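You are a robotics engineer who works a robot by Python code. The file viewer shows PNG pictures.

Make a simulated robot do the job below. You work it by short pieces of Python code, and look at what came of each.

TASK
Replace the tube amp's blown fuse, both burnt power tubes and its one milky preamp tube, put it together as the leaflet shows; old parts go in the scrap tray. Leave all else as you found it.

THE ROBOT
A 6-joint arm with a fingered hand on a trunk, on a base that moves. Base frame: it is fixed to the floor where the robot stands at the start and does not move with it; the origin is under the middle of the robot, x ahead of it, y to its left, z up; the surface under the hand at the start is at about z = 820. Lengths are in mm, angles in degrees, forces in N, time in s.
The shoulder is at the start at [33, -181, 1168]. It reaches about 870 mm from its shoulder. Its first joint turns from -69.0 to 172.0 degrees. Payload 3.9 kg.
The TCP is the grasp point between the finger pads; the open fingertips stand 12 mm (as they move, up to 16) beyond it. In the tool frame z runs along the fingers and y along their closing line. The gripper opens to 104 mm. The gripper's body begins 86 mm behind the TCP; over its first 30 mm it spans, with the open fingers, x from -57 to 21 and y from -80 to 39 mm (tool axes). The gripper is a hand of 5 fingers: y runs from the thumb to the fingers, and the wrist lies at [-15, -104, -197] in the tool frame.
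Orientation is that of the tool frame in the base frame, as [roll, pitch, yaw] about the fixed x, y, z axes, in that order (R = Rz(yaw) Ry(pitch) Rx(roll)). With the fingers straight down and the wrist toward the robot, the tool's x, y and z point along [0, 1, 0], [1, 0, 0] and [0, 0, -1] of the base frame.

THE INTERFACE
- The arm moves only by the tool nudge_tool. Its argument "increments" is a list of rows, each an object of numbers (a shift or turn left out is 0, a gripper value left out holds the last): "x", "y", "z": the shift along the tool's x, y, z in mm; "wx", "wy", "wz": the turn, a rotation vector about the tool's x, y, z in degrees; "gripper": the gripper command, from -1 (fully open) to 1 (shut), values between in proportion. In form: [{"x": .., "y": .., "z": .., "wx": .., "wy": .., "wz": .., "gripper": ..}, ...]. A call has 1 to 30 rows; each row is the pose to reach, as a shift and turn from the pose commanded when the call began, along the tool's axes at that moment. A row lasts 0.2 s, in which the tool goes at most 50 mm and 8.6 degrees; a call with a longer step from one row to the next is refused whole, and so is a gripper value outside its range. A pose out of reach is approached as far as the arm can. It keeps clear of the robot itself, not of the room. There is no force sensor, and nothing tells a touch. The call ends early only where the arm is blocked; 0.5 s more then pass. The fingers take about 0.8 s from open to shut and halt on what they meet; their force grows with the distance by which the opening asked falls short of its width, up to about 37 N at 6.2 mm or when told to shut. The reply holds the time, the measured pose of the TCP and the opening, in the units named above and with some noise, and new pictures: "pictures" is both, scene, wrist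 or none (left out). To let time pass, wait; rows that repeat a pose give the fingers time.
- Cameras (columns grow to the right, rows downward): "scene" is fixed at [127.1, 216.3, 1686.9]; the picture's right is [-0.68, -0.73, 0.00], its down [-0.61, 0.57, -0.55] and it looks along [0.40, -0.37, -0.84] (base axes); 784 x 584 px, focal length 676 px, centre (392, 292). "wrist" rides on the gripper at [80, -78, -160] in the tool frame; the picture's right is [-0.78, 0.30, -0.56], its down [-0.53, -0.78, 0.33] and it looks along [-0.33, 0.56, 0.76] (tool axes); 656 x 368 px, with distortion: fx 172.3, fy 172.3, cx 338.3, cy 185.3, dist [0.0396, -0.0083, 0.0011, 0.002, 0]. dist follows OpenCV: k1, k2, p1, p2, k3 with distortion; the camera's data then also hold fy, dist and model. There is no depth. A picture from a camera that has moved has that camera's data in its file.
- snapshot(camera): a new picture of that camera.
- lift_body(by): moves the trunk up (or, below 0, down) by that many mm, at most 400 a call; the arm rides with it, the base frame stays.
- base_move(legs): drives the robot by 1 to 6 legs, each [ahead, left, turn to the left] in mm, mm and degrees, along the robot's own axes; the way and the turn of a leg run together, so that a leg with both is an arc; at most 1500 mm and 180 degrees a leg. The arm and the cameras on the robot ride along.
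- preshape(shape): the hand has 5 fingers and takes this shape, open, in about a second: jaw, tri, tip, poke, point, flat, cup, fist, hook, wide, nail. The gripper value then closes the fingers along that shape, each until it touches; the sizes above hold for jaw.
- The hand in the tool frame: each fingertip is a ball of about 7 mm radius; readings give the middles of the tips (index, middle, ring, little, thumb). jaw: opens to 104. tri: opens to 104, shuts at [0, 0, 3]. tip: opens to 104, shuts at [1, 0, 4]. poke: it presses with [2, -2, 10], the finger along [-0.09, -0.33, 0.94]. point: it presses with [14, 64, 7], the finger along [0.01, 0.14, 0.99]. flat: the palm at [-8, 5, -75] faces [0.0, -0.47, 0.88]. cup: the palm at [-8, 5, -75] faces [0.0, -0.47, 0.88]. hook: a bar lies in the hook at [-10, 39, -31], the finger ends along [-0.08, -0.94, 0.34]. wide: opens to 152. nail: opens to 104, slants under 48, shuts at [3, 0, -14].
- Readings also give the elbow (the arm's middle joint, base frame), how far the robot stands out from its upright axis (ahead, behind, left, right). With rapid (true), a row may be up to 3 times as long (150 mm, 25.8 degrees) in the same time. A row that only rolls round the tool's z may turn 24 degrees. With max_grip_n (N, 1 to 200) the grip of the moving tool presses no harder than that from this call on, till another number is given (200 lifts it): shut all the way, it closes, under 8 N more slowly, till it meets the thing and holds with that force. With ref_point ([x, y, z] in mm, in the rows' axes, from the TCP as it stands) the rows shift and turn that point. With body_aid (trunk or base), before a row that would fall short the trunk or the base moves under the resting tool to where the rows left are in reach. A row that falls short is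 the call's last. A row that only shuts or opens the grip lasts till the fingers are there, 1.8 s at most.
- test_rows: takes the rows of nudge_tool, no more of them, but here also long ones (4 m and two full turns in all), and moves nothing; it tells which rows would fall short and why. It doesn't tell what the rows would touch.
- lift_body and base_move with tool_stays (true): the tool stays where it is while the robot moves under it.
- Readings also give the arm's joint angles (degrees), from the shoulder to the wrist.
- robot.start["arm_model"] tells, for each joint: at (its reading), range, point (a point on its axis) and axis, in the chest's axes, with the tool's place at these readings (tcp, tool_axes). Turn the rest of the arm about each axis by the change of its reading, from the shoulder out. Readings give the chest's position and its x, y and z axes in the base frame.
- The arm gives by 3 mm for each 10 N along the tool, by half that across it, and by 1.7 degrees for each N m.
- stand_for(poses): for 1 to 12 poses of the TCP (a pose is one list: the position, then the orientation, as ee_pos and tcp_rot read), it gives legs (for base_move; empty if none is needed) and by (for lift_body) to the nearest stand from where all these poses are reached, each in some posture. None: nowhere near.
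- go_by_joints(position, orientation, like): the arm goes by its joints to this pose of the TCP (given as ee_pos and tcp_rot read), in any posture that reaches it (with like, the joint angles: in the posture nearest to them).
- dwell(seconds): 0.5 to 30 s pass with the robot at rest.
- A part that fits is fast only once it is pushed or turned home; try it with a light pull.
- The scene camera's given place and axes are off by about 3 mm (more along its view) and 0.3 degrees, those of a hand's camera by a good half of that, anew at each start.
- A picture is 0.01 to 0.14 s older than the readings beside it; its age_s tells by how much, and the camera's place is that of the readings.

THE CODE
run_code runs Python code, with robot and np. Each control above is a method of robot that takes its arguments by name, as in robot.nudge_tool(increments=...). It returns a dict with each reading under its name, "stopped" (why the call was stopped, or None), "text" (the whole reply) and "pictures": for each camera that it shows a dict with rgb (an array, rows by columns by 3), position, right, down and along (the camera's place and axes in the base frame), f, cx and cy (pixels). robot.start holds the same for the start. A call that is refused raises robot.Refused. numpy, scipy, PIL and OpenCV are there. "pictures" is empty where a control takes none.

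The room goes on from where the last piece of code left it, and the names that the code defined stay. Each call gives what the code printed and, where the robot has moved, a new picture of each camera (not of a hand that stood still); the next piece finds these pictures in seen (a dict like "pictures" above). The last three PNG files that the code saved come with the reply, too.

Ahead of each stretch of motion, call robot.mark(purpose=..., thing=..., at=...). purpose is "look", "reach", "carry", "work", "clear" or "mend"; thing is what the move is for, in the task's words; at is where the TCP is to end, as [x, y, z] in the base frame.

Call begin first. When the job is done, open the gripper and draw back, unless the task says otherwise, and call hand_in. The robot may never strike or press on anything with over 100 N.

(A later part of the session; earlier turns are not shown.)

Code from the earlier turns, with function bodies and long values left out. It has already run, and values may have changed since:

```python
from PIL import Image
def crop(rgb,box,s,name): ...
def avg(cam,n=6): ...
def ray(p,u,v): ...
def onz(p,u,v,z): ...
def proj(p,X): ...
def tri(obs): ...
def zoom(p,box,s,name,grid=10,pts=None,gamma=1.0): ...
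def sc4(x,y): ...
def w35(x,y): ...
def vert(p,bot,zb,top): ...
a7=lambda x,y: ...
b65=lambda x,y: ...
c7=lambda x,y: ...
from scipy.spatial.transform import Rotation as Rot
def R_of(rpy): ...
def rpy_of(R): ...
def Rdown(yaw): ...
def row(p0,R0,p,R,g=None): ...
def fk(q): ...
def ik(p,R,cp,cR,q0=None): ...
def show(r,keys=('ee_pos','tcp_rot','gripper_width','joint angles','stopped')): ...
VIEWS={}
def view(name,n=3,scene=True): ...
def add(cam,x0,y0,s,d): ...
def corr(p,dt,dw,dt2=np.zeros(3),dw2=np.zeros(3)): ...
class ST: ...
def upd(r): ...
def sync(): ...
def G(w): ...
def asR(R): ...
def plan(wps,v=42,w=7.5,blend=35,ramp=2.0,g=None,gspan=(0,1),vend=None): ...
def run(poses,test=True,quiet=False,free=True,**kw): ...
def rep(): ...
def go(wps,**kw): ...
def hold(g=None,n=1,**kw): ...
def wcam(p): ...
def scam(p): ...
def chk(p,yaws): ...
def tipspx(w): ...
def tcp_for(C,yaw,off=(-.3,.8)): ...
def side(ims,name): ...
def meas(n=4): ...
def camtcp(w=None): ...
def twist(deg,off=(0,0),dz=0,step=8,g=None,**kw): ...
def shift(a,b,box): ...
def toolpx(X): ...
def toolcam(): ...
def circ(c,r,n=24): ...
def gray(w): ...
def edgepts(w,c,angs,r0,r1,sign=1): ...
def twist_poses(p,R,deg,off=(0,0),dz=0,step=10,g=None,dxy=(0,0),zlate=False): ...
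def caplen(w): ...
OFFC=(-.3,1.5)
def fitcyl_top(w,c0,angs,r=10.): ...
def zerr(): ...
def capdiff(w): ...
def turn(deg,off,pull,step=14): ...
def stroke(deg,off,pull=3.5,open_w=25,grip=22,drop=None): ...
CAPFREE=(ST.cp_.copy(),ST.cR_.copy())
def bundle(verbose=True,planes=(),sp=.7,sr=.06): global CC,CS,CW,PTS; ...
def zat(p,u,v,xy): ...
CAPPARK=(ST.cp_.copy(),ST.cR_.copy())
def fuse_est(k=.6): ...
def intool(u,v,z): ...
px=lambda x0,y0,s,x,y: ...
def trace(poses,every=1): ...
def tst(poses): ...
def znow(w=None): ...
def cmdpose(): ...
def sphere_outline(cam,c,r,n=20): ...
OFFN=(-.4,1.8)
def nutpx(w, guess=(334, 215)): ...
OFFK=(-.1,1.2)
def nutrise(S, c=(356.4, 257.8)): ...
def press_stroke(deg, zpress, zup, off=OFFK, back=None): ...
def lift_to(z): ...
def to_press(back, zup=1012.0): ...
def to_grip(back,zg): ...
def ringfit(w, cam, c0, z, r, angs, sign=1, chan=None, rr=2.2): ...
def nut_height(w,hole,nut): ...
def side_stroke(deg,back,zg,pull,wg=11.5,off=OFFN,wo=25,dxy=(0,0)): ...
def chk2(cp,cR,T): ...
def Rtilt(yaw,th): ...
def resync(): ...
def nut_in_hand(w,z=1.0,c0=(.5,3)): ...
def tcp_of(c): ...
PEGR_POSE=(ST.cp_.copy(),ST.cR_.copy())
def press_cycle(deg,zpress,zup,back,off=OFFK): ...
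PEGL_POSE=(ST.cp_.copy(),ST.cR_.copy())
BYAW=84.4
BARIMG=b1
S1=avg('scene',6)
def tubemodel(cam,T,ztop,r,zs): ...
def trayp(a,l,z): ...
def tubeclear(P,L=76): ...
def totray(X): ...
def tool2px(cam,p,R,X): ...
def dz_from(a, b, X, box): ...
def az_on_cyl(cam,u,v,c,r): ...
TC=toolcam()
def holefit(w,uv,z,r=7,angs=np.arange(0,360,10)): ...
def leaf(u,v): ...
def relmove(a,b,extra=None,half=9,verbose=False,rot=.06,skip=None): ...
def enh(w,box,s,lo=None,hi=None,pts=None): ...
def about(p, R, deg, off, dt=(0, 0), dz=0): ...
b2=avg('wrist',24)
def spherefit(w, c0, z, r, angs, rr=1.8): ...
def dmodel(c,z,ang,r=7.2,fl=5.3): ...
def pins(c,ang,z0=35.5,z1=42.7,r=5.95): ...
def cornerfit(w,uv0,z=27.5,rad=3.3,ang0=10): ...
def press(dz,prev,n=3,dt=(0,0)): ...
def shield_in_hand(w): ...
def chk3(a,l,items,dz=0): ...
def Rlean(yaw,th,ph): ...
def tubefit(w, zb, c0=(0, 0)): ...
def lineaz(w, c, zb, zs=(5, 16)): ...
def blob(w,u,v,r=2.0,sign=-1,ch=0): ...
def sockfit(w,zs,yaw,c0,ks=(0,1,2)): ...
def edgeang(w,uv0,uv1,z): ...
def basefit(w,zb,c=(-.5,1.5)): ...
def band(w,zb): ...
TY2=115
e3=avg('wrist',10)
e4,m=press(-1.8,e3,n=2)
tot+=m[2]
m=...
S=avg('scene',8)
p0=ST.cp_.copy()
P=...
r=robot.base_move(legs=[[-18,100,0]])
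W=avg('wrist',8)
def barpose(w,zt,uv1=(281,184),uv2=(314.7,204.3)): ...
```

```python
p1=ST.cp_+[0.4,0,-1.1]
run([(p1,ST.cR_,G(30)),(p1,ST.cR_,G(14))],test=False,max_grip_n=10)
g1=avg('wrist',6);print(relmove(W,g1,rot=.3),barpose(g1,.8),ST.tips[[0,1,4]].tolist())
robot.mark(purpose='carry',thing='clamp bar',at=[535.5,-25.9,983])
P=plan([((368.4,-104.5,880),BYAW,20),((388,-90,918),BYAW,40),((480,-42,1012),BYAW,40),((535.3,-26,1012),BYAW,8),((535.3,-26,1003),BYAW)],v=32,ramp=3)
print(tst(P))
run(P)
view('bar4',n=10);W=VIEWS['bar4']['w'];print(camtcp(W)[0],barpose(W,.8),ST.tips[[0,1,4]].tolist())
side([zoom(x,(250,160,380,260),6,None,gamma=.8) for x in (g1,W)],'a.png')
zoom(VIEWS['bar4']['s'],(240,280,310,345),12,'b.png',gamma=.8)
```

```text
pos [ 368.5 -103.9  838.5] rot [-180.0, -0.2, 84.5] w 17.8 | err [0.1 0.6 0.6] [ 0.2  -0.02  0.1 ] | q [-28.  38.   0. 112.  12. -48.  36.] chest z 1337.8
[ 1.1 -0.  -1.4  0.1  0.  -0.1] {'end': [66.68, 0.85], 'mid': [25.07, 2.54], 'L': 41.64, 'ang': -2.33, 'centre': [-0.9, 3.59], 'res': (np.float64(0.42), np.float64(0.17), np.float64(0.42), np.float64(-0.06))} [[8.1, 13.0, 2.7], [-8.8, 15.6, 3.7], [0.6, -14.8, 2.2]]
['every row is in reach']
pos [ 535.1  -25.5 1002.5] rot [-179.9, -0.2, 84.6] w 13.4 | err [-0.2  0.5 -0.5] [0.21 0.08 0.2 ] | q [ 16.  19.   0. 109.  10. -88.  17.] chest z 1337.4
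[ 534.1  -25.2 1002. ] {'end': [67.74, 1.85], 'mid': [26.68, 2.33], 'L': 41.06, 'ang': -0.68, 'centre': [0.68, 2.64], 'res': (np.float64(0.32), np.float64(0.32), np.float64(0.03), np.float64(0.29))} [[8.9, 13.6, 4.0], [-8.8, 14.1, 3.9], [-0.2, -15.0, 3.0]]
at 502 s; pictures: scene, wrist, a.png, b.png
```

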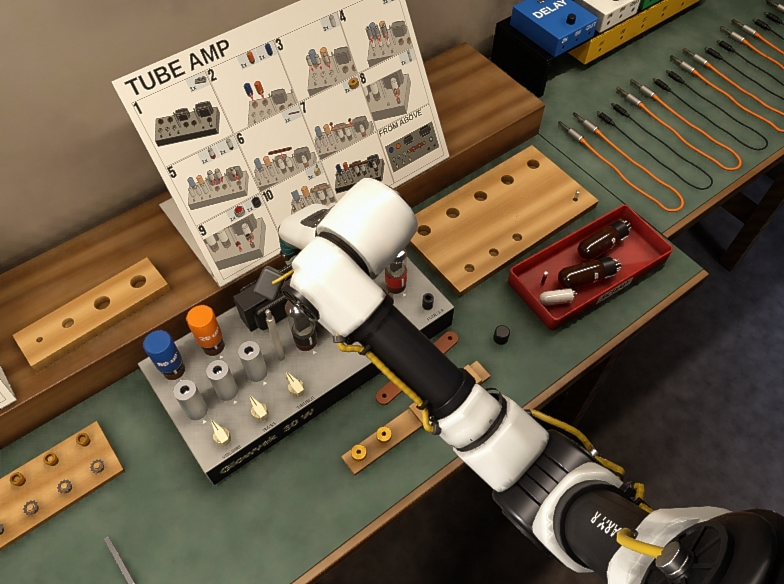

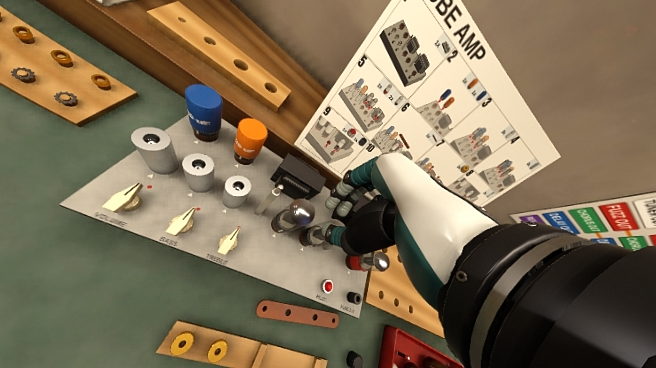

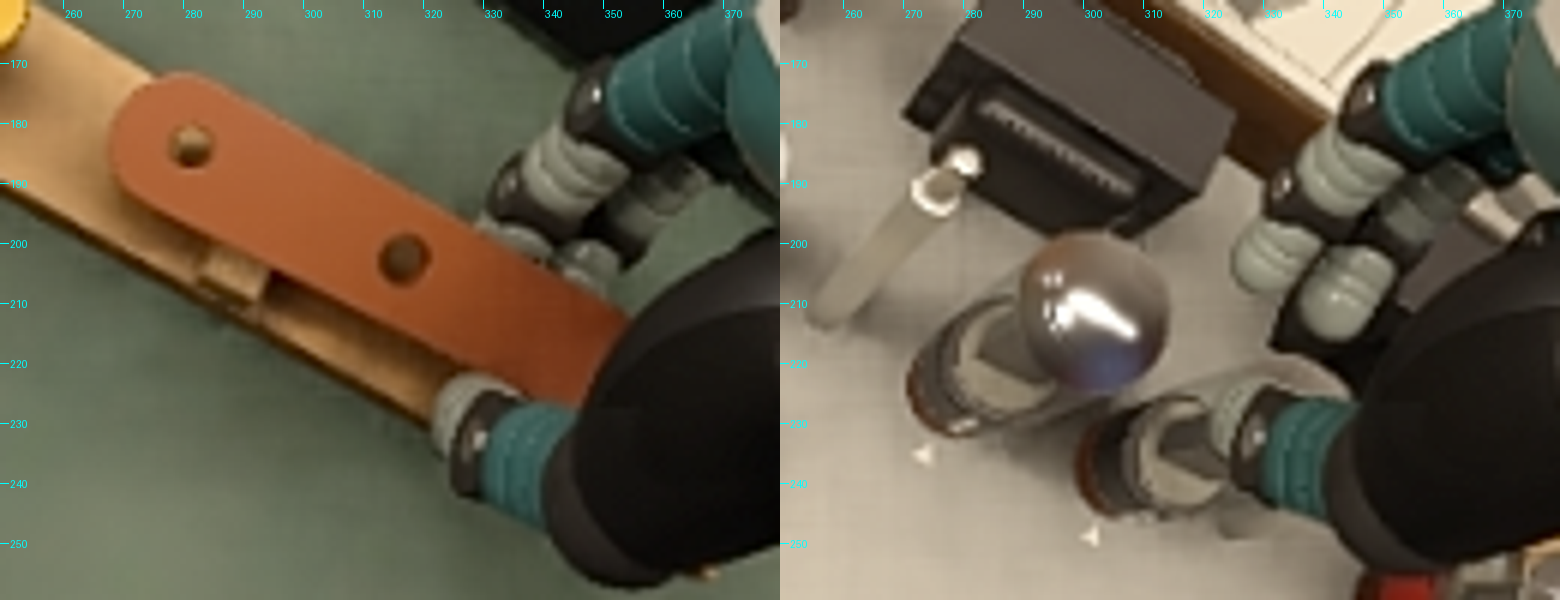

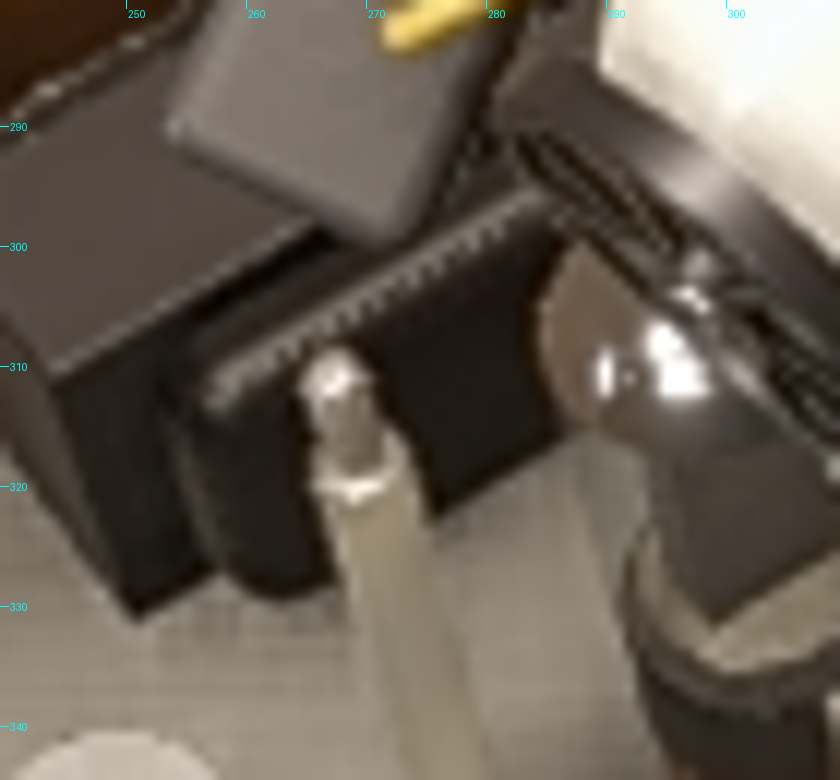

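```python
S=avg('scene',10);W=VIEWS['bar4']['w']
zoom(S,(330,300,520,480),6,'a.png',gamma=.8)
zoom(W,(150,270,380,368),6,'b.png',gamma=.8)
Sp=VIEWS['bar3']['s']
print('strip',shift(Sp,S,(338,420,395,478)),'chassis',shift(Sp,S,(170,380,270,480)),'cap',shift(Sp,S,(490,322,514,346)),'tray',shift(Sp,S,(600,200,680,270)))
for uvs,uvw in [((385.5,396),(265,308.6)),((450.7,339.3),(331.3,322.3))]:
    print(onz(CC['S'],*uvs,826),onz(wcam(W),*uvw,826))
```

```text
Traceback (most recent call last):
  File "code190", line 5, in <module>
    print('strip',shift(Sp,S,(338,420,395,478)),'chassis',shift(Sp,S,(170,380,270,480)),'cap',shift(Sp,S,(490,322,514,346)),'tray',shift(Sp,S,(600,200,680,270)))
                                                                                              ~~~~~^^^^^^^^^^^^^^^^^^^^^^^^
  File "code21", line 7, in shift
    cc,M=cv2.findTransformECC(A[y0:y1,x0:x1],B,M,cv2.MOTION_TRANSLATION,(3,50,1e-5),None,3)
         ~~~~~~~~~~~~~~~~~~~~^^^^^^^^^^^^^^^^^^^^^^^^^^^^^^^^^^^^^^^^^^^^^^^^^^^^^^^^^^^^^^
cv2.error: OpenCV(4.12.0) /io/opencv/modules/video/src/ecc.cpp:589: error: (-7:Iterations do not converge) The algorithm stopped before its convergence. The correlation is going to be minimized. Images may be uncorrelated or non-overlapped in function 'findTransformECC'
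at 502 s; pictures: a.png, b.png
```

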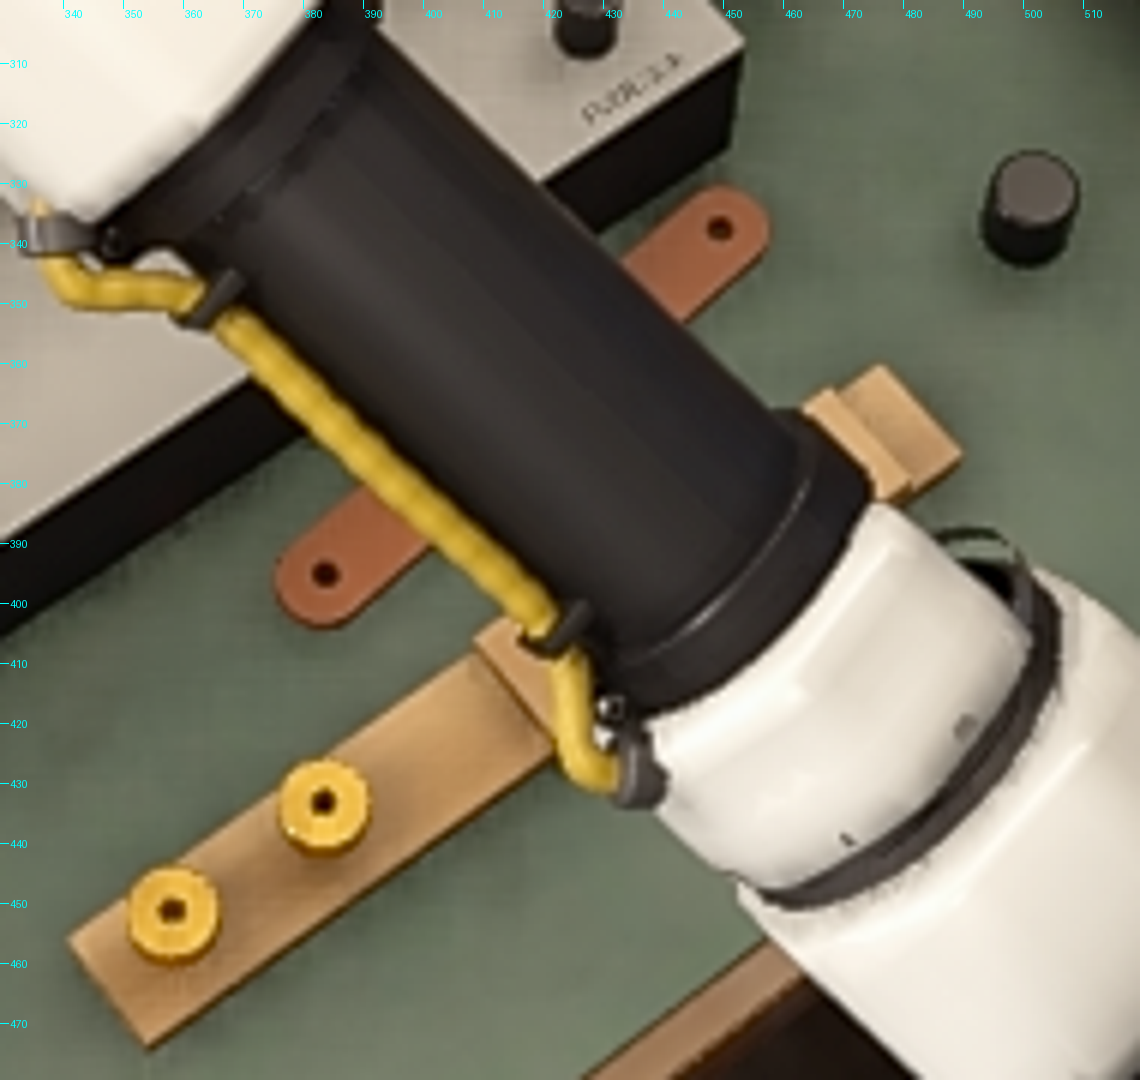

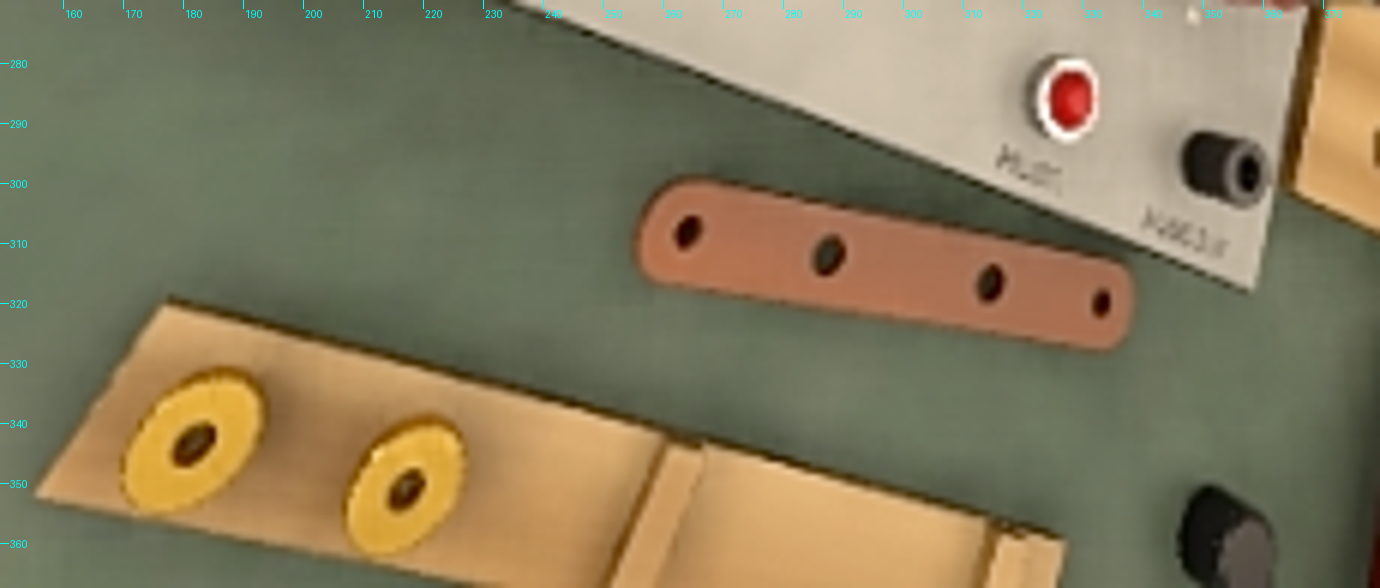

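```python
print('strip',shift(Sp,S,(338,420,395,478)),'chassis',shift(Sp,S,(170,380,270,480)),'cap',shift(S1,S,(490,322,514,346)) if False else '')
E=[]
for uvs,uvw in [((383.4,395.0),(264.1,307.9)),((449.4,337.3),(333,319.8))]:
    a=onz(CC['S'],*uvs,825.5);b_=onz(wcam(W),*uvw,825.5);print(a,b_,tri([(CC['S'],*uvs),(wcam(W),*uvw)]));E.append((a+b_)/2)
BC=(E[0]+E[1])/2;d=E[0]-E[1];BA=np.degrees(np.arctan2(d[1],d[0]));print(BC,BA,np.linalg.norm(d))
c1,c2=PTS['cFR'][:2],PTS['cFL'][:2];u=(c2-c1)/np.linalg.norm(c2-c1);n=np.array([-u[1],u[0]])
for nm,p in [('left',E[0]),('mid',BC),('right',E[1])]: print(nm,(p[:2]-c1)@n)
s1,s2=PTS['stBR'][:2],PTS['stBL'][:2]
print('to strip',(BC[:2]-s1)@(-n))
print(OFFC,OFFN,OFFK,PEGR_POSE,PEGL_POSE,CAPPARK,CAPFREE)
```

```text
strip [0.7699999809265137, 1.340000033378601] chassis [-0.019999999552965164, 0.029999999329447746] cap 
[423.4 -39.6 825.5] [423.4 -38.3 825.5] (array([423.4, -39. , 825.5]), [0.63, 0.63])
[ 425.8 -172.   825.5] [ 425.8 -169.2  825.5] (array([ 425.9, -171.8,  823.5]), [1.09, 1.09])
[ 424.6 -104.8  825.5] 91.03351034387609 131.67993771079227
left 32.17228739798264
mid 24.509039952175282
right 16.84579250636792
to strip 41.58256508510107
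(-0.3, 1.5) (-0.4, 1.8) (-0.1, 1.2) (array([376.8,   1. , 842.5]), array([[-0.3,  0.9,  0. ],
       [ 0.9,  0.3,  0. ],
       [ 0. ,  0. , -1. ]])) (array([380.6,  42.1, 842.5]), array([[-0.3,  0.9,  0. ],
       [ 0.9,  0.3,  0. ],
       [ 0. ,  0. , -1. ]])) (array([ 375. , -228. ,  831.5]), array([[ 0.6,  0.8,  0. ],
       [ 0.8, -0.6, -0. ],
       [-0. ,  0. , -1. ]])) (array([ 465.2, -162.5,  909.4]), array([[ 0.6,  0.8,  0. ],
       [ 0.8, -0.6, -0. ],
       [ 0. ,  0. , -1. ]]))
at 502 s; pictures: none, as the robot has not moved
```

```python
ub=np.array([np.cos(np.radians(BA)),np.sin(np.radians(BA)),0]);HOLE=BC-26*ub;print(HOLE)
RPt=Rtilt(86,15);TIP=np.array([14,64,0.])
def ptcp(x,y,zc): return np.array([x,y,zc])-RPt@TIP
hv=ptcp(HOLE[0]-3,HOLE[1],893);print(hv,ptcp(HOLE[0],HOLE[1],831),ptcp(416,-237,831))
chk(ptcp(HOLE[0],HOLE[1],831),[RPt]);chk(ptcp(416,-237,831),[RPt])
P=plan([((478,-45,1003),BYAW,35),((395,-110,930),Rtilt(86,10),40),(hv,RPt)],v=40)
print(tst(P));trace(P)
robot.mark(purpose='mend',thing='clamp bar',at=ptcp(HOLE[0],HOLE[1],831).round(1).tolist())
run(P)
r=robot.preshape(shape='point');upd(r);ST.g=-1.;print(r['text'])
view('pt0',n=6);W=VIEWS['pt0']['w'];S=VIEWS['pt0']['s']
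zoom(W,(240,110,420,280),6,'a.png',gamma=.8)
zoom(S,(360,280,520,420),7,'b.png',gamma=.8)
```

```text
[ 425.1 -130.8  825.5]
[ 357.3 -139.8  896.6] [ 360.3 -139.8  834.6] [ 351.2 -246.   834.6]
[ 360.3 -139.8  834.6]  :[-27.  33. 109.  -2. -52.  31.]
[ 351.2 -246.   834.6]  :[-37.  55.  98.   5. -33.  48.]
['every row is in reach']
[ 526.  -29. 1003.] [ 14.  21. 110.  12. -88.  18.] e0 elbow[ 149.  -34. 1047.]
[ 501.  -37. 1003.] [  9.  25. 116.  15. -88.  21.] e0 elbow[ 123.  -61. 1048.]
[471. -52. 994.] [  1.  32. 121.  18. -85.  26.] e0 elbow[  87.  -97. 1058.]
[447. -69. 976.] [ -6.  36. 123.  17. -79.  29.] e0 elbow[  55. -124. 1071.]
[425. -86. 956.] [-14.  41. 123.  15. -74.  32.] e0 elbow[  26. -147. 1088.]
[ 403. -104.  937.] [-21.  44. 123.  12. -68.  36.] e0 elbow[   1. -166. 1107.]
[ 380. -122.  917.] [-28.  47. 122.   8. -63.  39.] e0 elbow[ -20. -179. 1125.]
[ 363. -135.  902.] [-33.  48. 121.   4. -59.  42.] e0 elbow[ -34. -184. 1135.]
[ 357. -140.  897.] [-34.  48. 120.   2. -58.  43.] e0 elbow[ -39. -185. 1138.]
pos [ 357.7 -140.1  896.9] rot [179.7, 14.7, 86.0] w 13.4 | err [ 0.4  -0.29  0.28] [ 0.28 -0.31  0.08] | q [-34.  48.   0. 121.   2. -58.  43.] chest z 1337.1
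clock: 507.0
ee_pos: [359.4, -139.9, 897.2]
tcp_rot: [179.8, 14.8, 86.0]
gripper_width: 0.0
shape: point
fingertips: [[14.6, 65.3, -1.5], [-9.4, -8.0, -53.0], [-25.0, -10.3, -58.7], [-37.2, -11.2, -60.1], [27.0, 37.6, -25.1]]
joint angles: [-33.6, 47.4, 0.0, 121.1, 2.0, -58.5, 42.6]
elbow: [-40.1, -185.2, 1136.1]
trunk travel left (down, up): [-441.0, 16.0]
robot x, y, heading: [-1.3, 249.3, 6.9]
stands out: [385.0, 287.0, 284.0, 508.0]
chest position: [-32.0, 240.6, 1337.1]
chest axes: [[0.9922, 0.1243, -0.0003], [-0.1243, 0.9922, 0.0035], [0.0008, -0.0034, 1.0]]
at 507 s; pictures: scene, wrist, a.png, b.png
```

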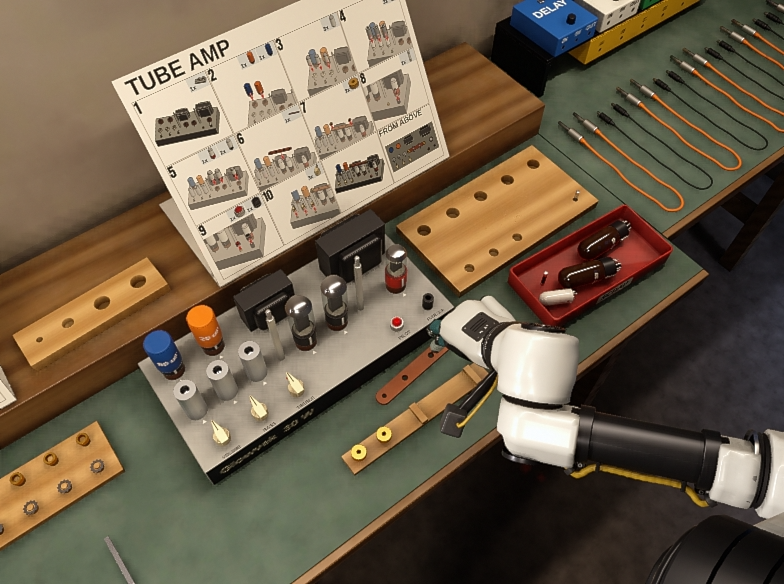

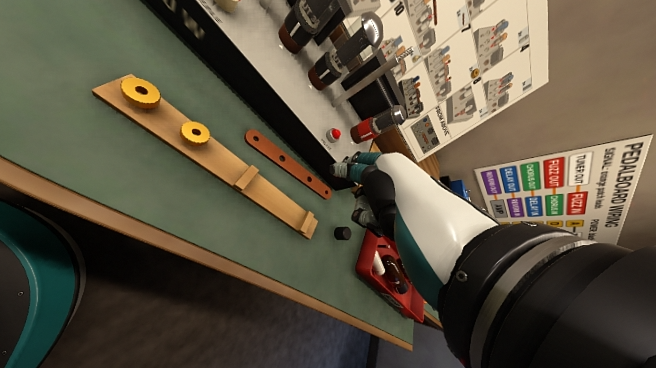

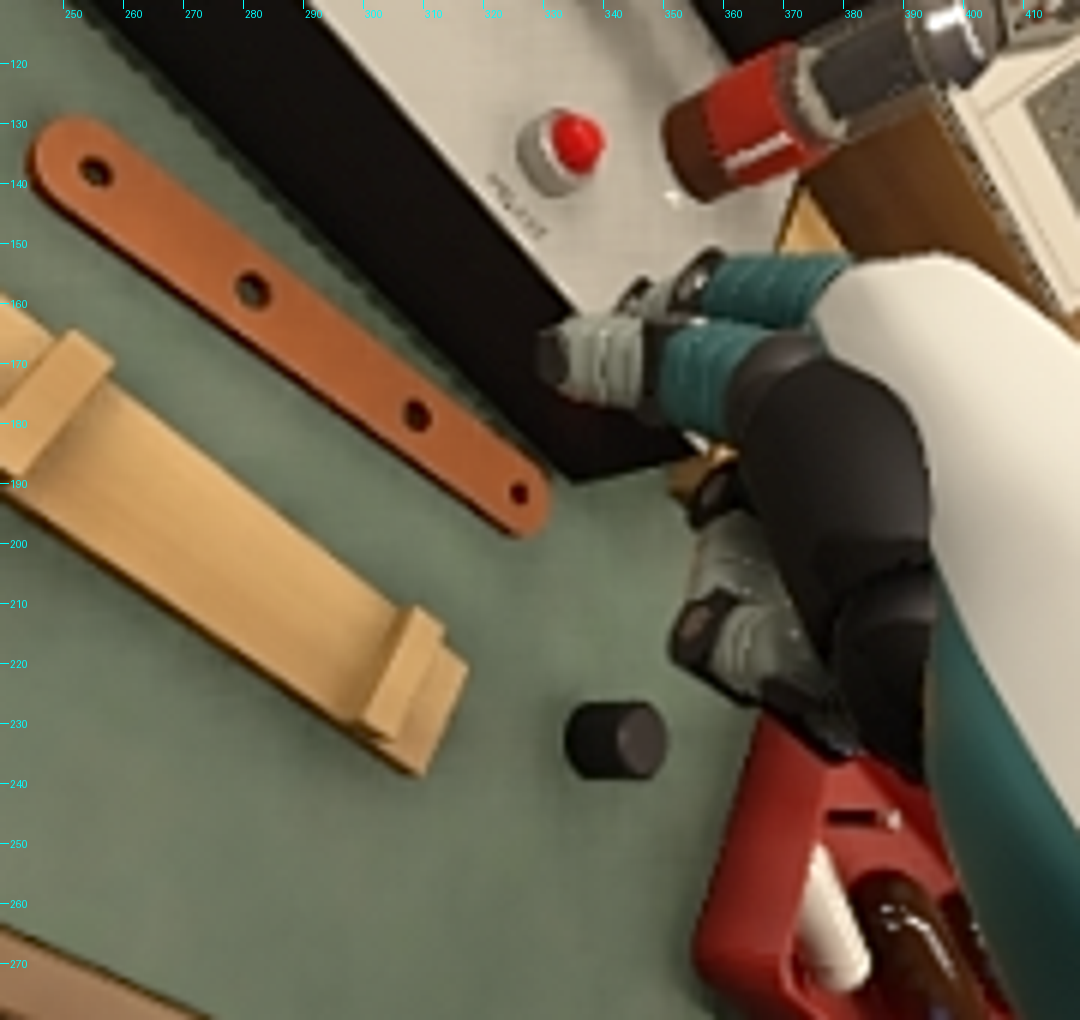

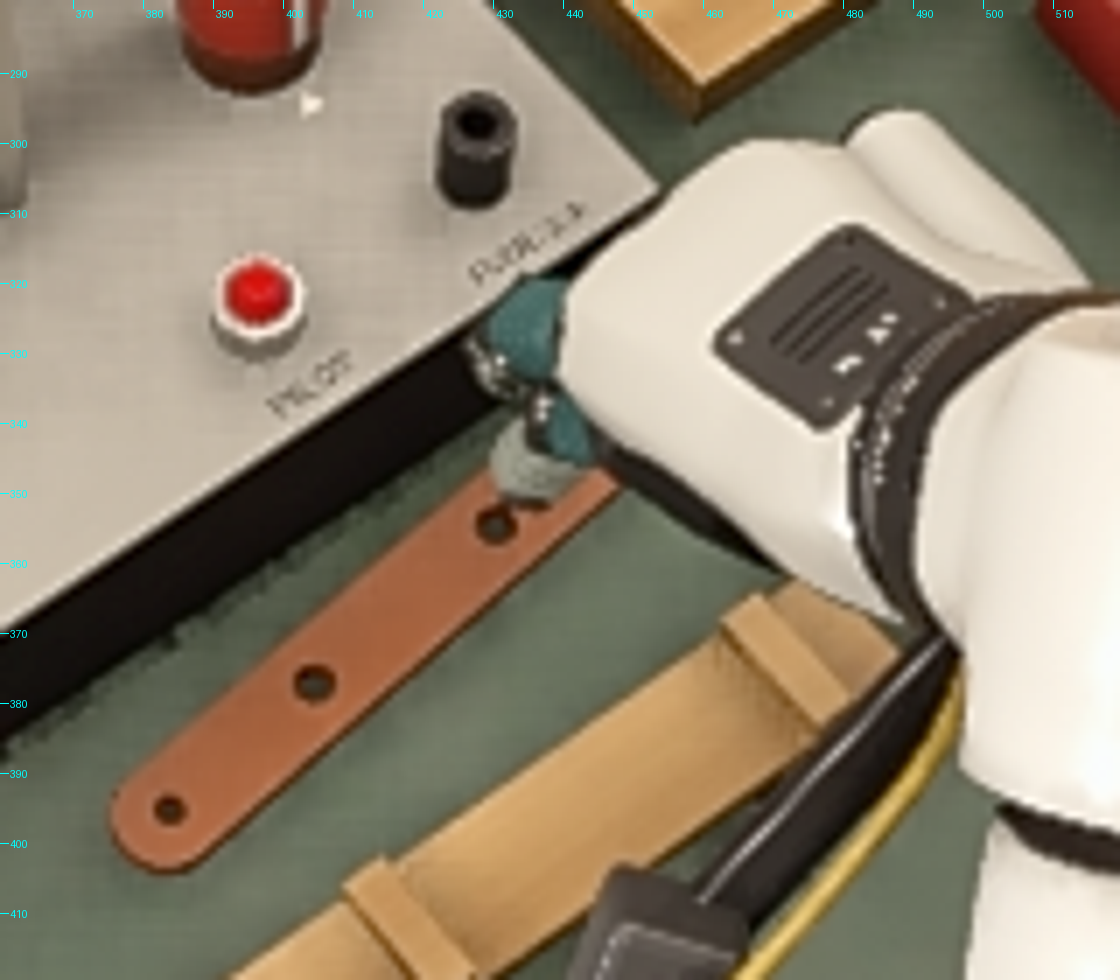

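```python
import inspect
w=view('pt0',4);s=VIEWS['pt0']['s']
Image.fromarray(s['rgb']).resize((1568,1168),Image.BICUBIC).save('a.png')
c=wcam(w)
pts=proj(c,np.array([[425.1,-130.8,825.5],[423.4,-39,825.5],[425.8,-171,825.5],[424.6,-104.8,825.5]]))
print(pts)
zoom(w,(160,40,560,368),3,'b.png',grid=20,pts=pts)
for i,t in enumerate(ST.tips): print(i,(ST.p+ST.R@t).round(1))
print(TIP,RPt.round(3))
```

```text
[[309.  178.4]
 [255.5 137.8]
 [326.3 191.6]
 [296.1 168.6]]
0 [ 425.6 -129.9  895.1]
1 [ 351.5 -134.9  950.8]
2 [ 348.3 -148.3  960.3]
3 [ 346.6 -159.7  964.8]
4 [ 399.1 -110.   914.7]
[14. 64.  0.] [[ 0.1  1.  -0. ]
 [ 1.  -0.1 -0.3]
 [-0.3  0.  -1. ]]
at 507 s; pictures: a.png, b.png
```

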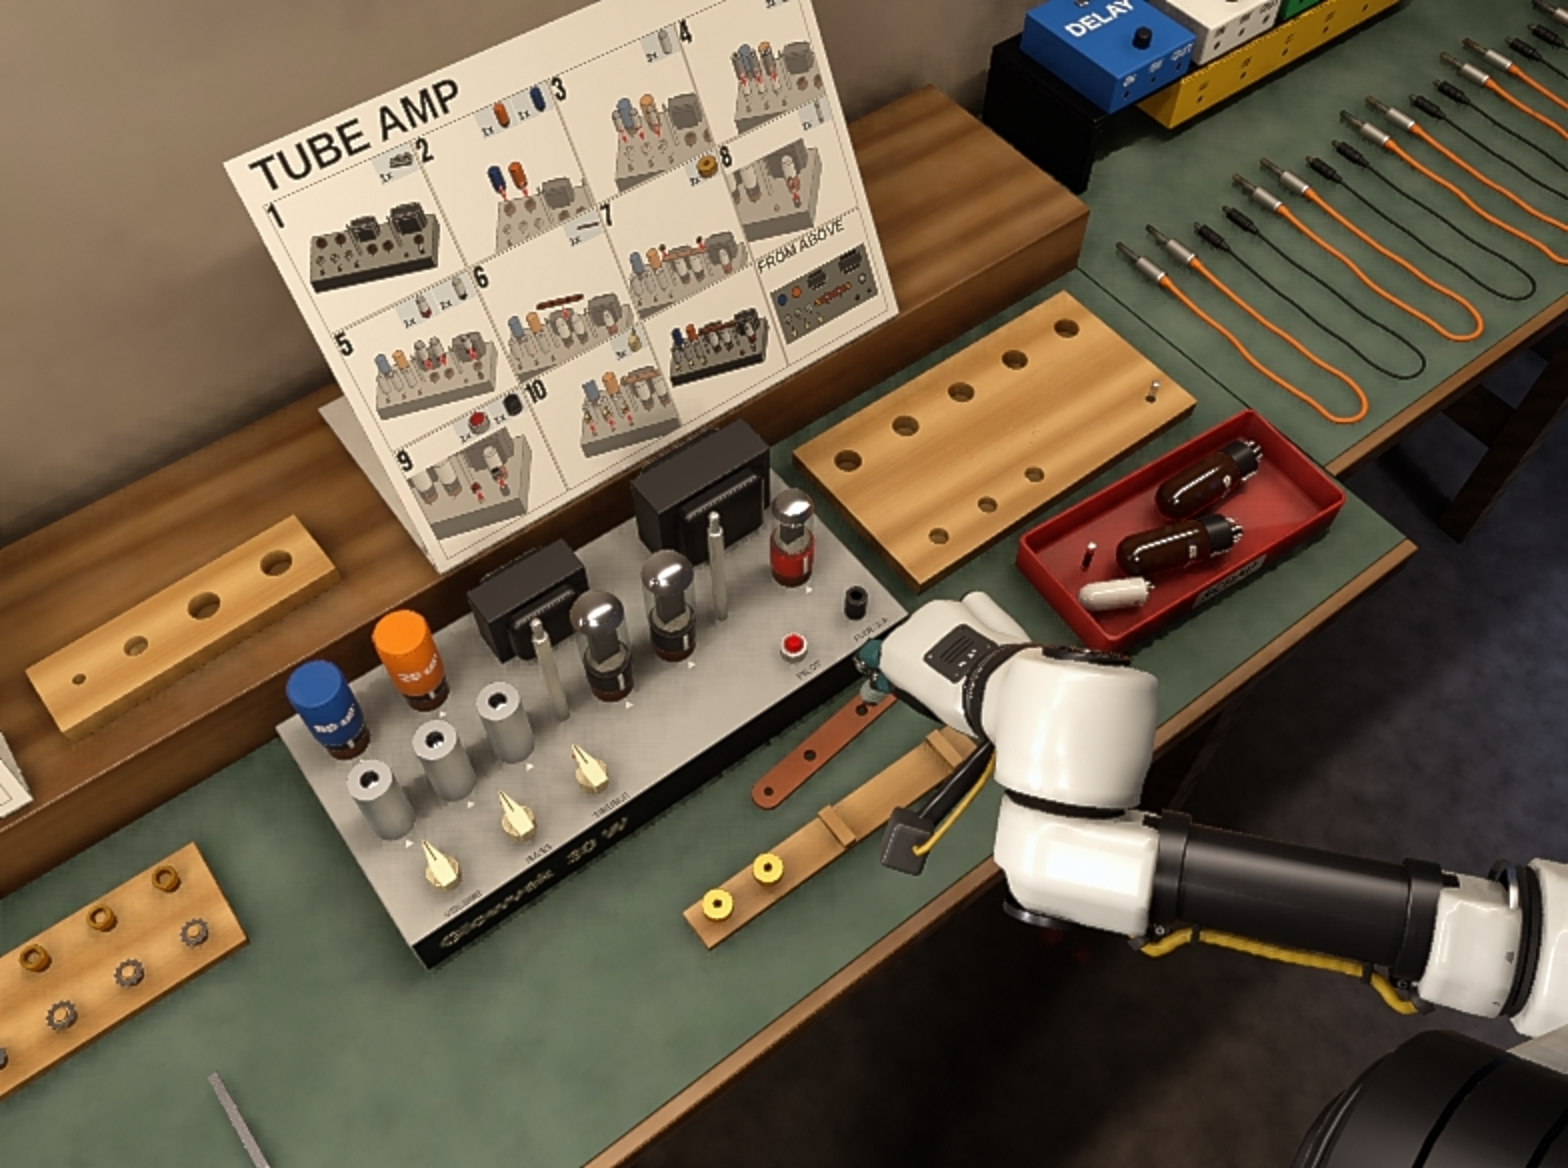

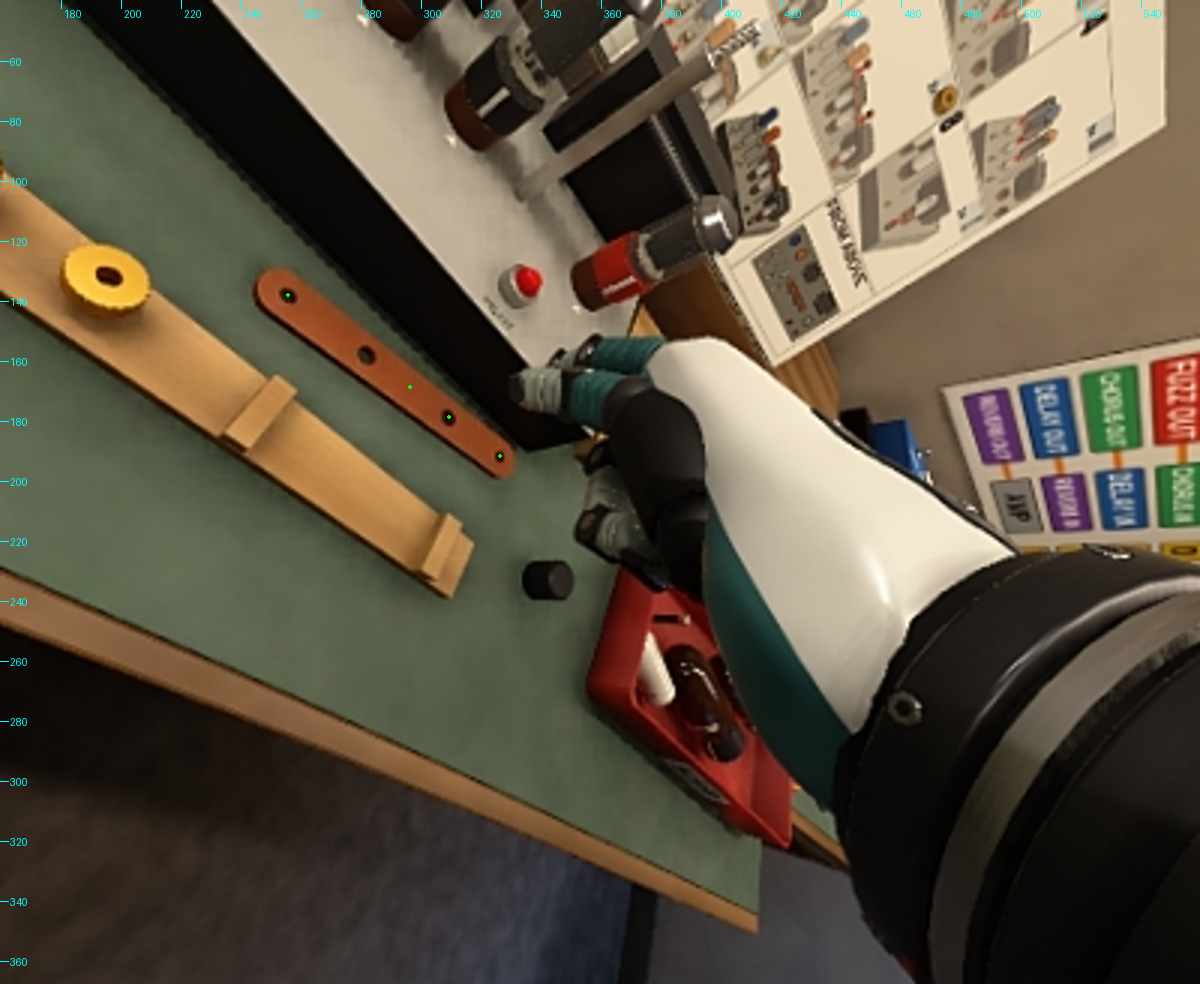

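```python
ps=[camtcp(robot.snapshot(camera='wrist')['pictures']['wrist']) for i in range(8)]
pm=np.mean([p for p,R in ps],0);Rm=Rot.from_matrix([R for p,R in ps]).mean().as_matrix()
print(pm.round(2),ST.cp_.round(2),Rot.from_matrix(Rm@ST.cR_.T).as_rotvec(degrees=True).round(2))
TIP=np.array([14.6,65.3,-1.5])
print((pm+Rm@TIP).round(1),(ST.cp_+ST.cR_@TIP).round(1))
ERRP=(pm+Rm@TIP)-(ST.cp_+ST.cR_@TIP);print(ERRP)
tgt=ptcp(425.1,-130.8,835)-ERRP*np.array([1,1,0])
print(tgt)
robot.mark(purpose='mend',thing='clamp bar',at=tgt.tolist())
go([(tgt,RPt)],v=22)
w=view('pt1',4);s=VIEWS['pt1']['s']
c=wcam(w)
pts=proj(c,np.array([[425.1,-130.8,825.5],[423.4,-39,825.5],[425.8,-171,825.5],[424.6,-104.8,825.5],ST.p+ST.R@ST.tips[0]]))
zoom(w,(280,110,400,220),9,'b.png',grid=10,pts=pts)
zoom(s,(360,270,520,430),7,'a.png',grid=20)
for i,t in enumerate(ST.tips): print(i,(ST.p+ST.R@t).round(1))
```

```text
[ 358.2 -139.   897.4] [ 357.3 -139.8  896.6] [ 0.3 -0.2  0.1]
[ 424.4 -129.   895.4] [ 423.4 -129.9  894.3]
[0.9 0.9 1.1]
[ 358.  -141.6  837.3]
pos [ 358.1 -141.7  838.3] rot [179.8, 14.8, 86.0] w 96.2 | err [ 0.06 -0.11  0.97] [ 0.19 -0.21  0.05] | q [-28.  34.   0. 110.  -2. -52.  32.] chest z 1337.1
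0 [ 420.3 -133.2  834.5]
1 [ 351.2 -135.8  897. ]
2 [ 347.6 -148.3  904. ]
3 [ 346.6 -158.8  913.4]
4 [ 390.7 -119.6  859.7]
at 508 s; pictures: scene, wrist, b.png, a.png
```

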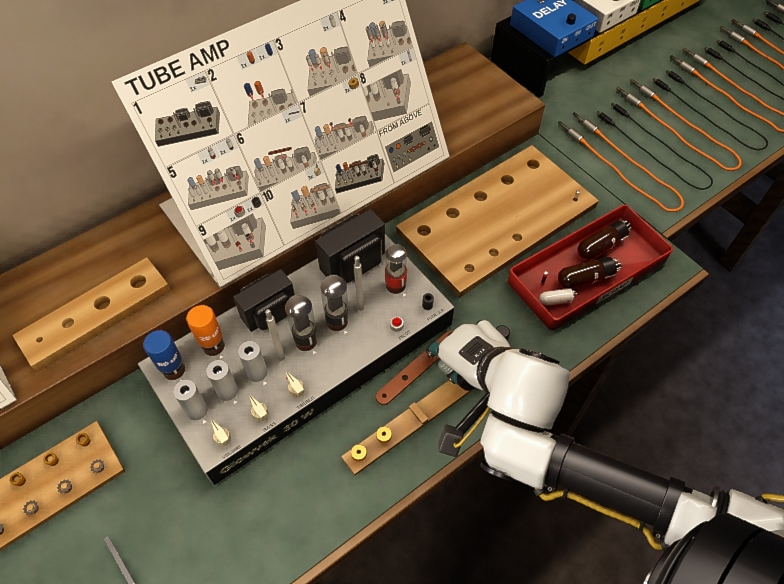

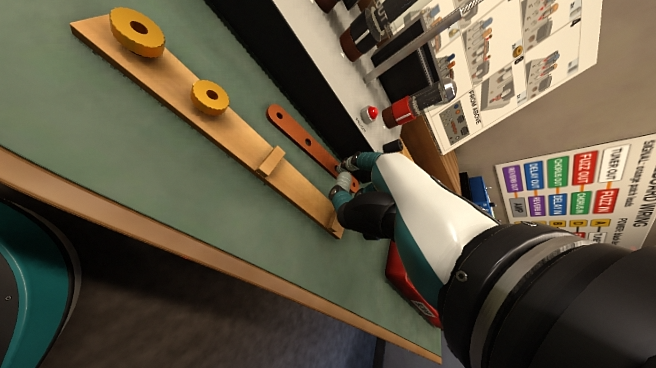

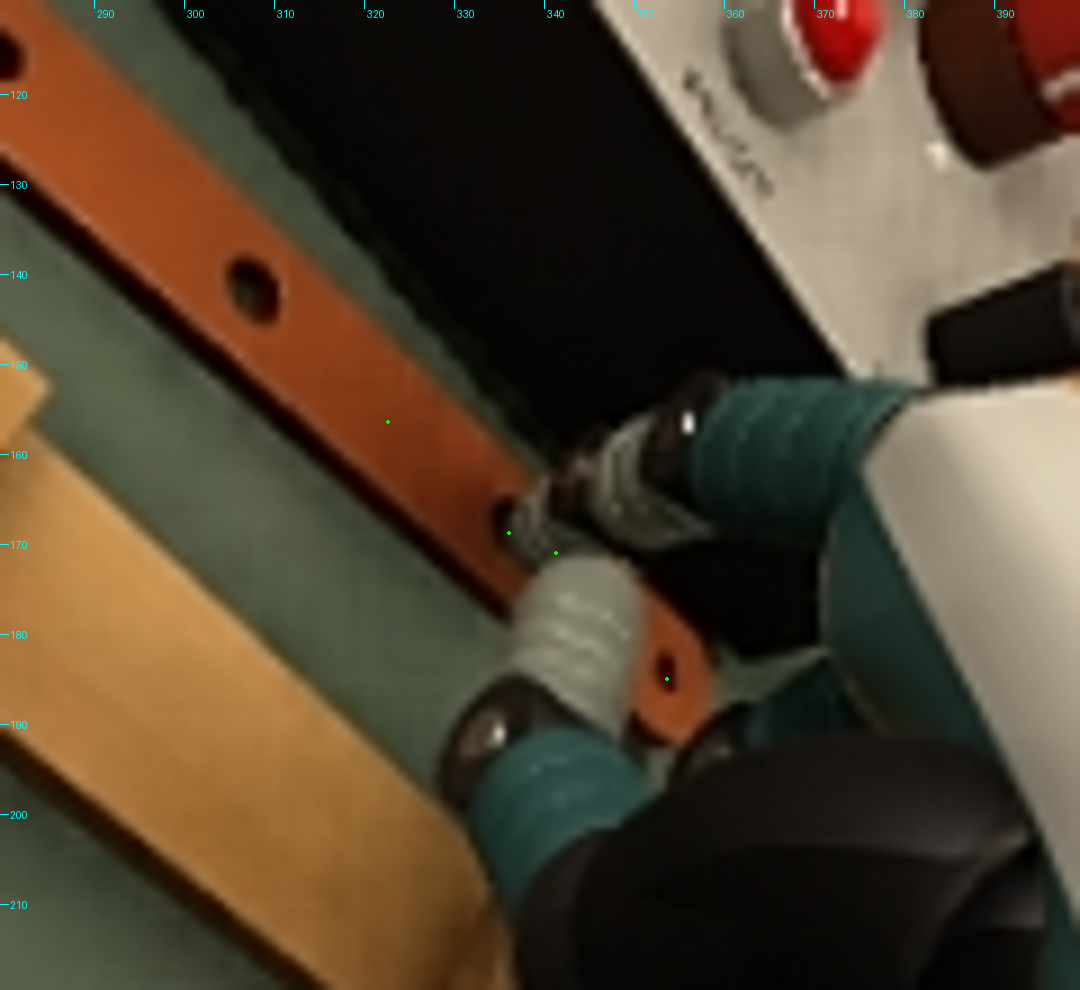

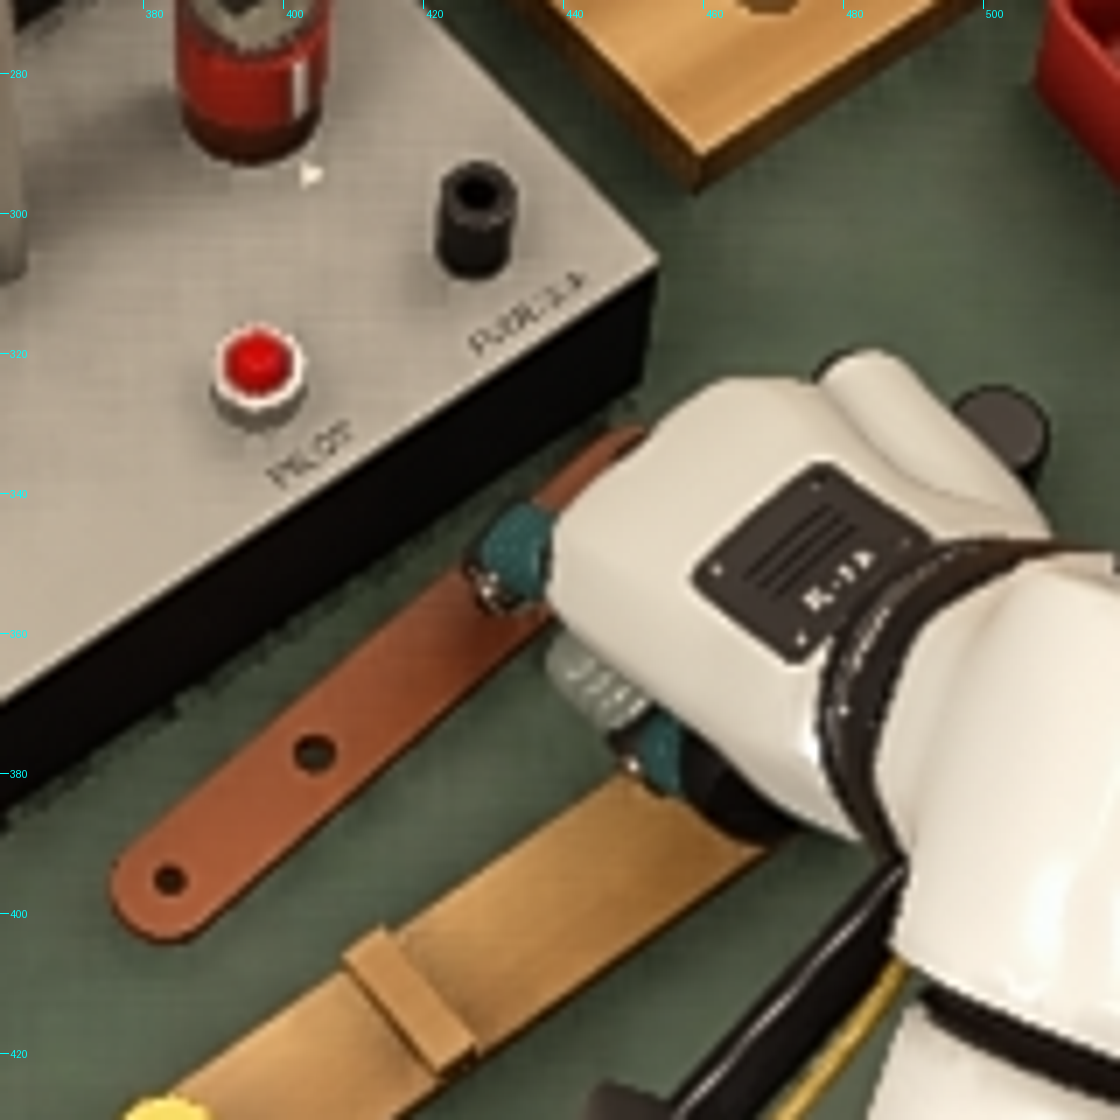

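```python
print(ST.tips)
ps=[camtcp(robot.snapshot(camera='wrist')['pictures']['wrist']) for i in range(8)]
pm=np.mean([p for p,R in ps],0);Rm=Rot.from_matrix([R for p,R in ps]).mean().as_matrix()
TIP=ST.tips[0].copy()
tipw=pm+Rm@TIP;print(tipw.round(2))
# hole as seen by this very picture
w=VIEWS['pt1']['w'];c=wcam(w)
for uv in [(307.7,141.7),(353.4,184.3)]: print(onz(c,*uv,825.5))
d=np.array([425.1,-130.6,830.0])-tipw;print(d)
p1=ST.cp_+np.array([d[0],d[1],-1]);p2=ST.cp_+d
robot.mark(purpose='mend',thing='clamp bar',at=p2.tolist())
go([(p1,RPt,2),(p2,RPt)],v=4,ramp=1)
w=view('pt2',4);s=VIEWS['pt2']['s']
c=wcam(w)
pts=proj(c,np.array([[425.1,-130.8,825.5],[423.4,-39,825.5],[425.8,-171,825.5],[424.6,-104.8,825.5],ST.p+ST.R@ST.tips[0]]))
zoom(w,(280,110,400,220),9,'b.png',grid=10,pts=pts)
print(ST.tips)
for i,t in enumerate(ST.tips): print(i,(ST.p+ST.R@t).round(1))
print(relmove(VIEWS['pt1']['w'],w,rot=.3))
```

```text
[[ 13.4  61.5   0.6]
 [ -9.8  -7.1 -58.2]
 [-23.9  -9.8 -61.7]
 [-36.5 -10.  -68.1]
 [ 18.   31.1 -26.8]]
[ 421.8 -132.1  833.6]
[425.2 -79.  825.5]
[ 426.4 -170.2  825.5]
[ 3.3  1.5 -3.6]
pos [ 361.4 -139.   834.8] rot [179.7, 14.9, 85.9] w 96.2 | err [0.08 1.14 1.11] [ 0.08 -0.3  -0.02] | q [-27.  33.   0. 110.  -2. -52.  30.] chest z 1338.7
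[[ 12.9  63.7  -0.7]
 [ -9.8  -7.1 -58.2]
 [-23.9  -9.8 -61.7]
 [-36.5 -10.  -68.1]
 [ 18.   31.1 -26.8]]
0 [ 425.8 -130.9  832.5]
1 [ 354.4 -133.   893.5]
2 [ 350.8 -145.5  900.5]
3 [ 349.8 -156.   909.9]
4 [ 394.  -116.9  856.2]
[ 3.3  2.7 -2.  -0.1 -0.2 -0.1]
at 509 s; pictures: scene, wrist, b.png
```

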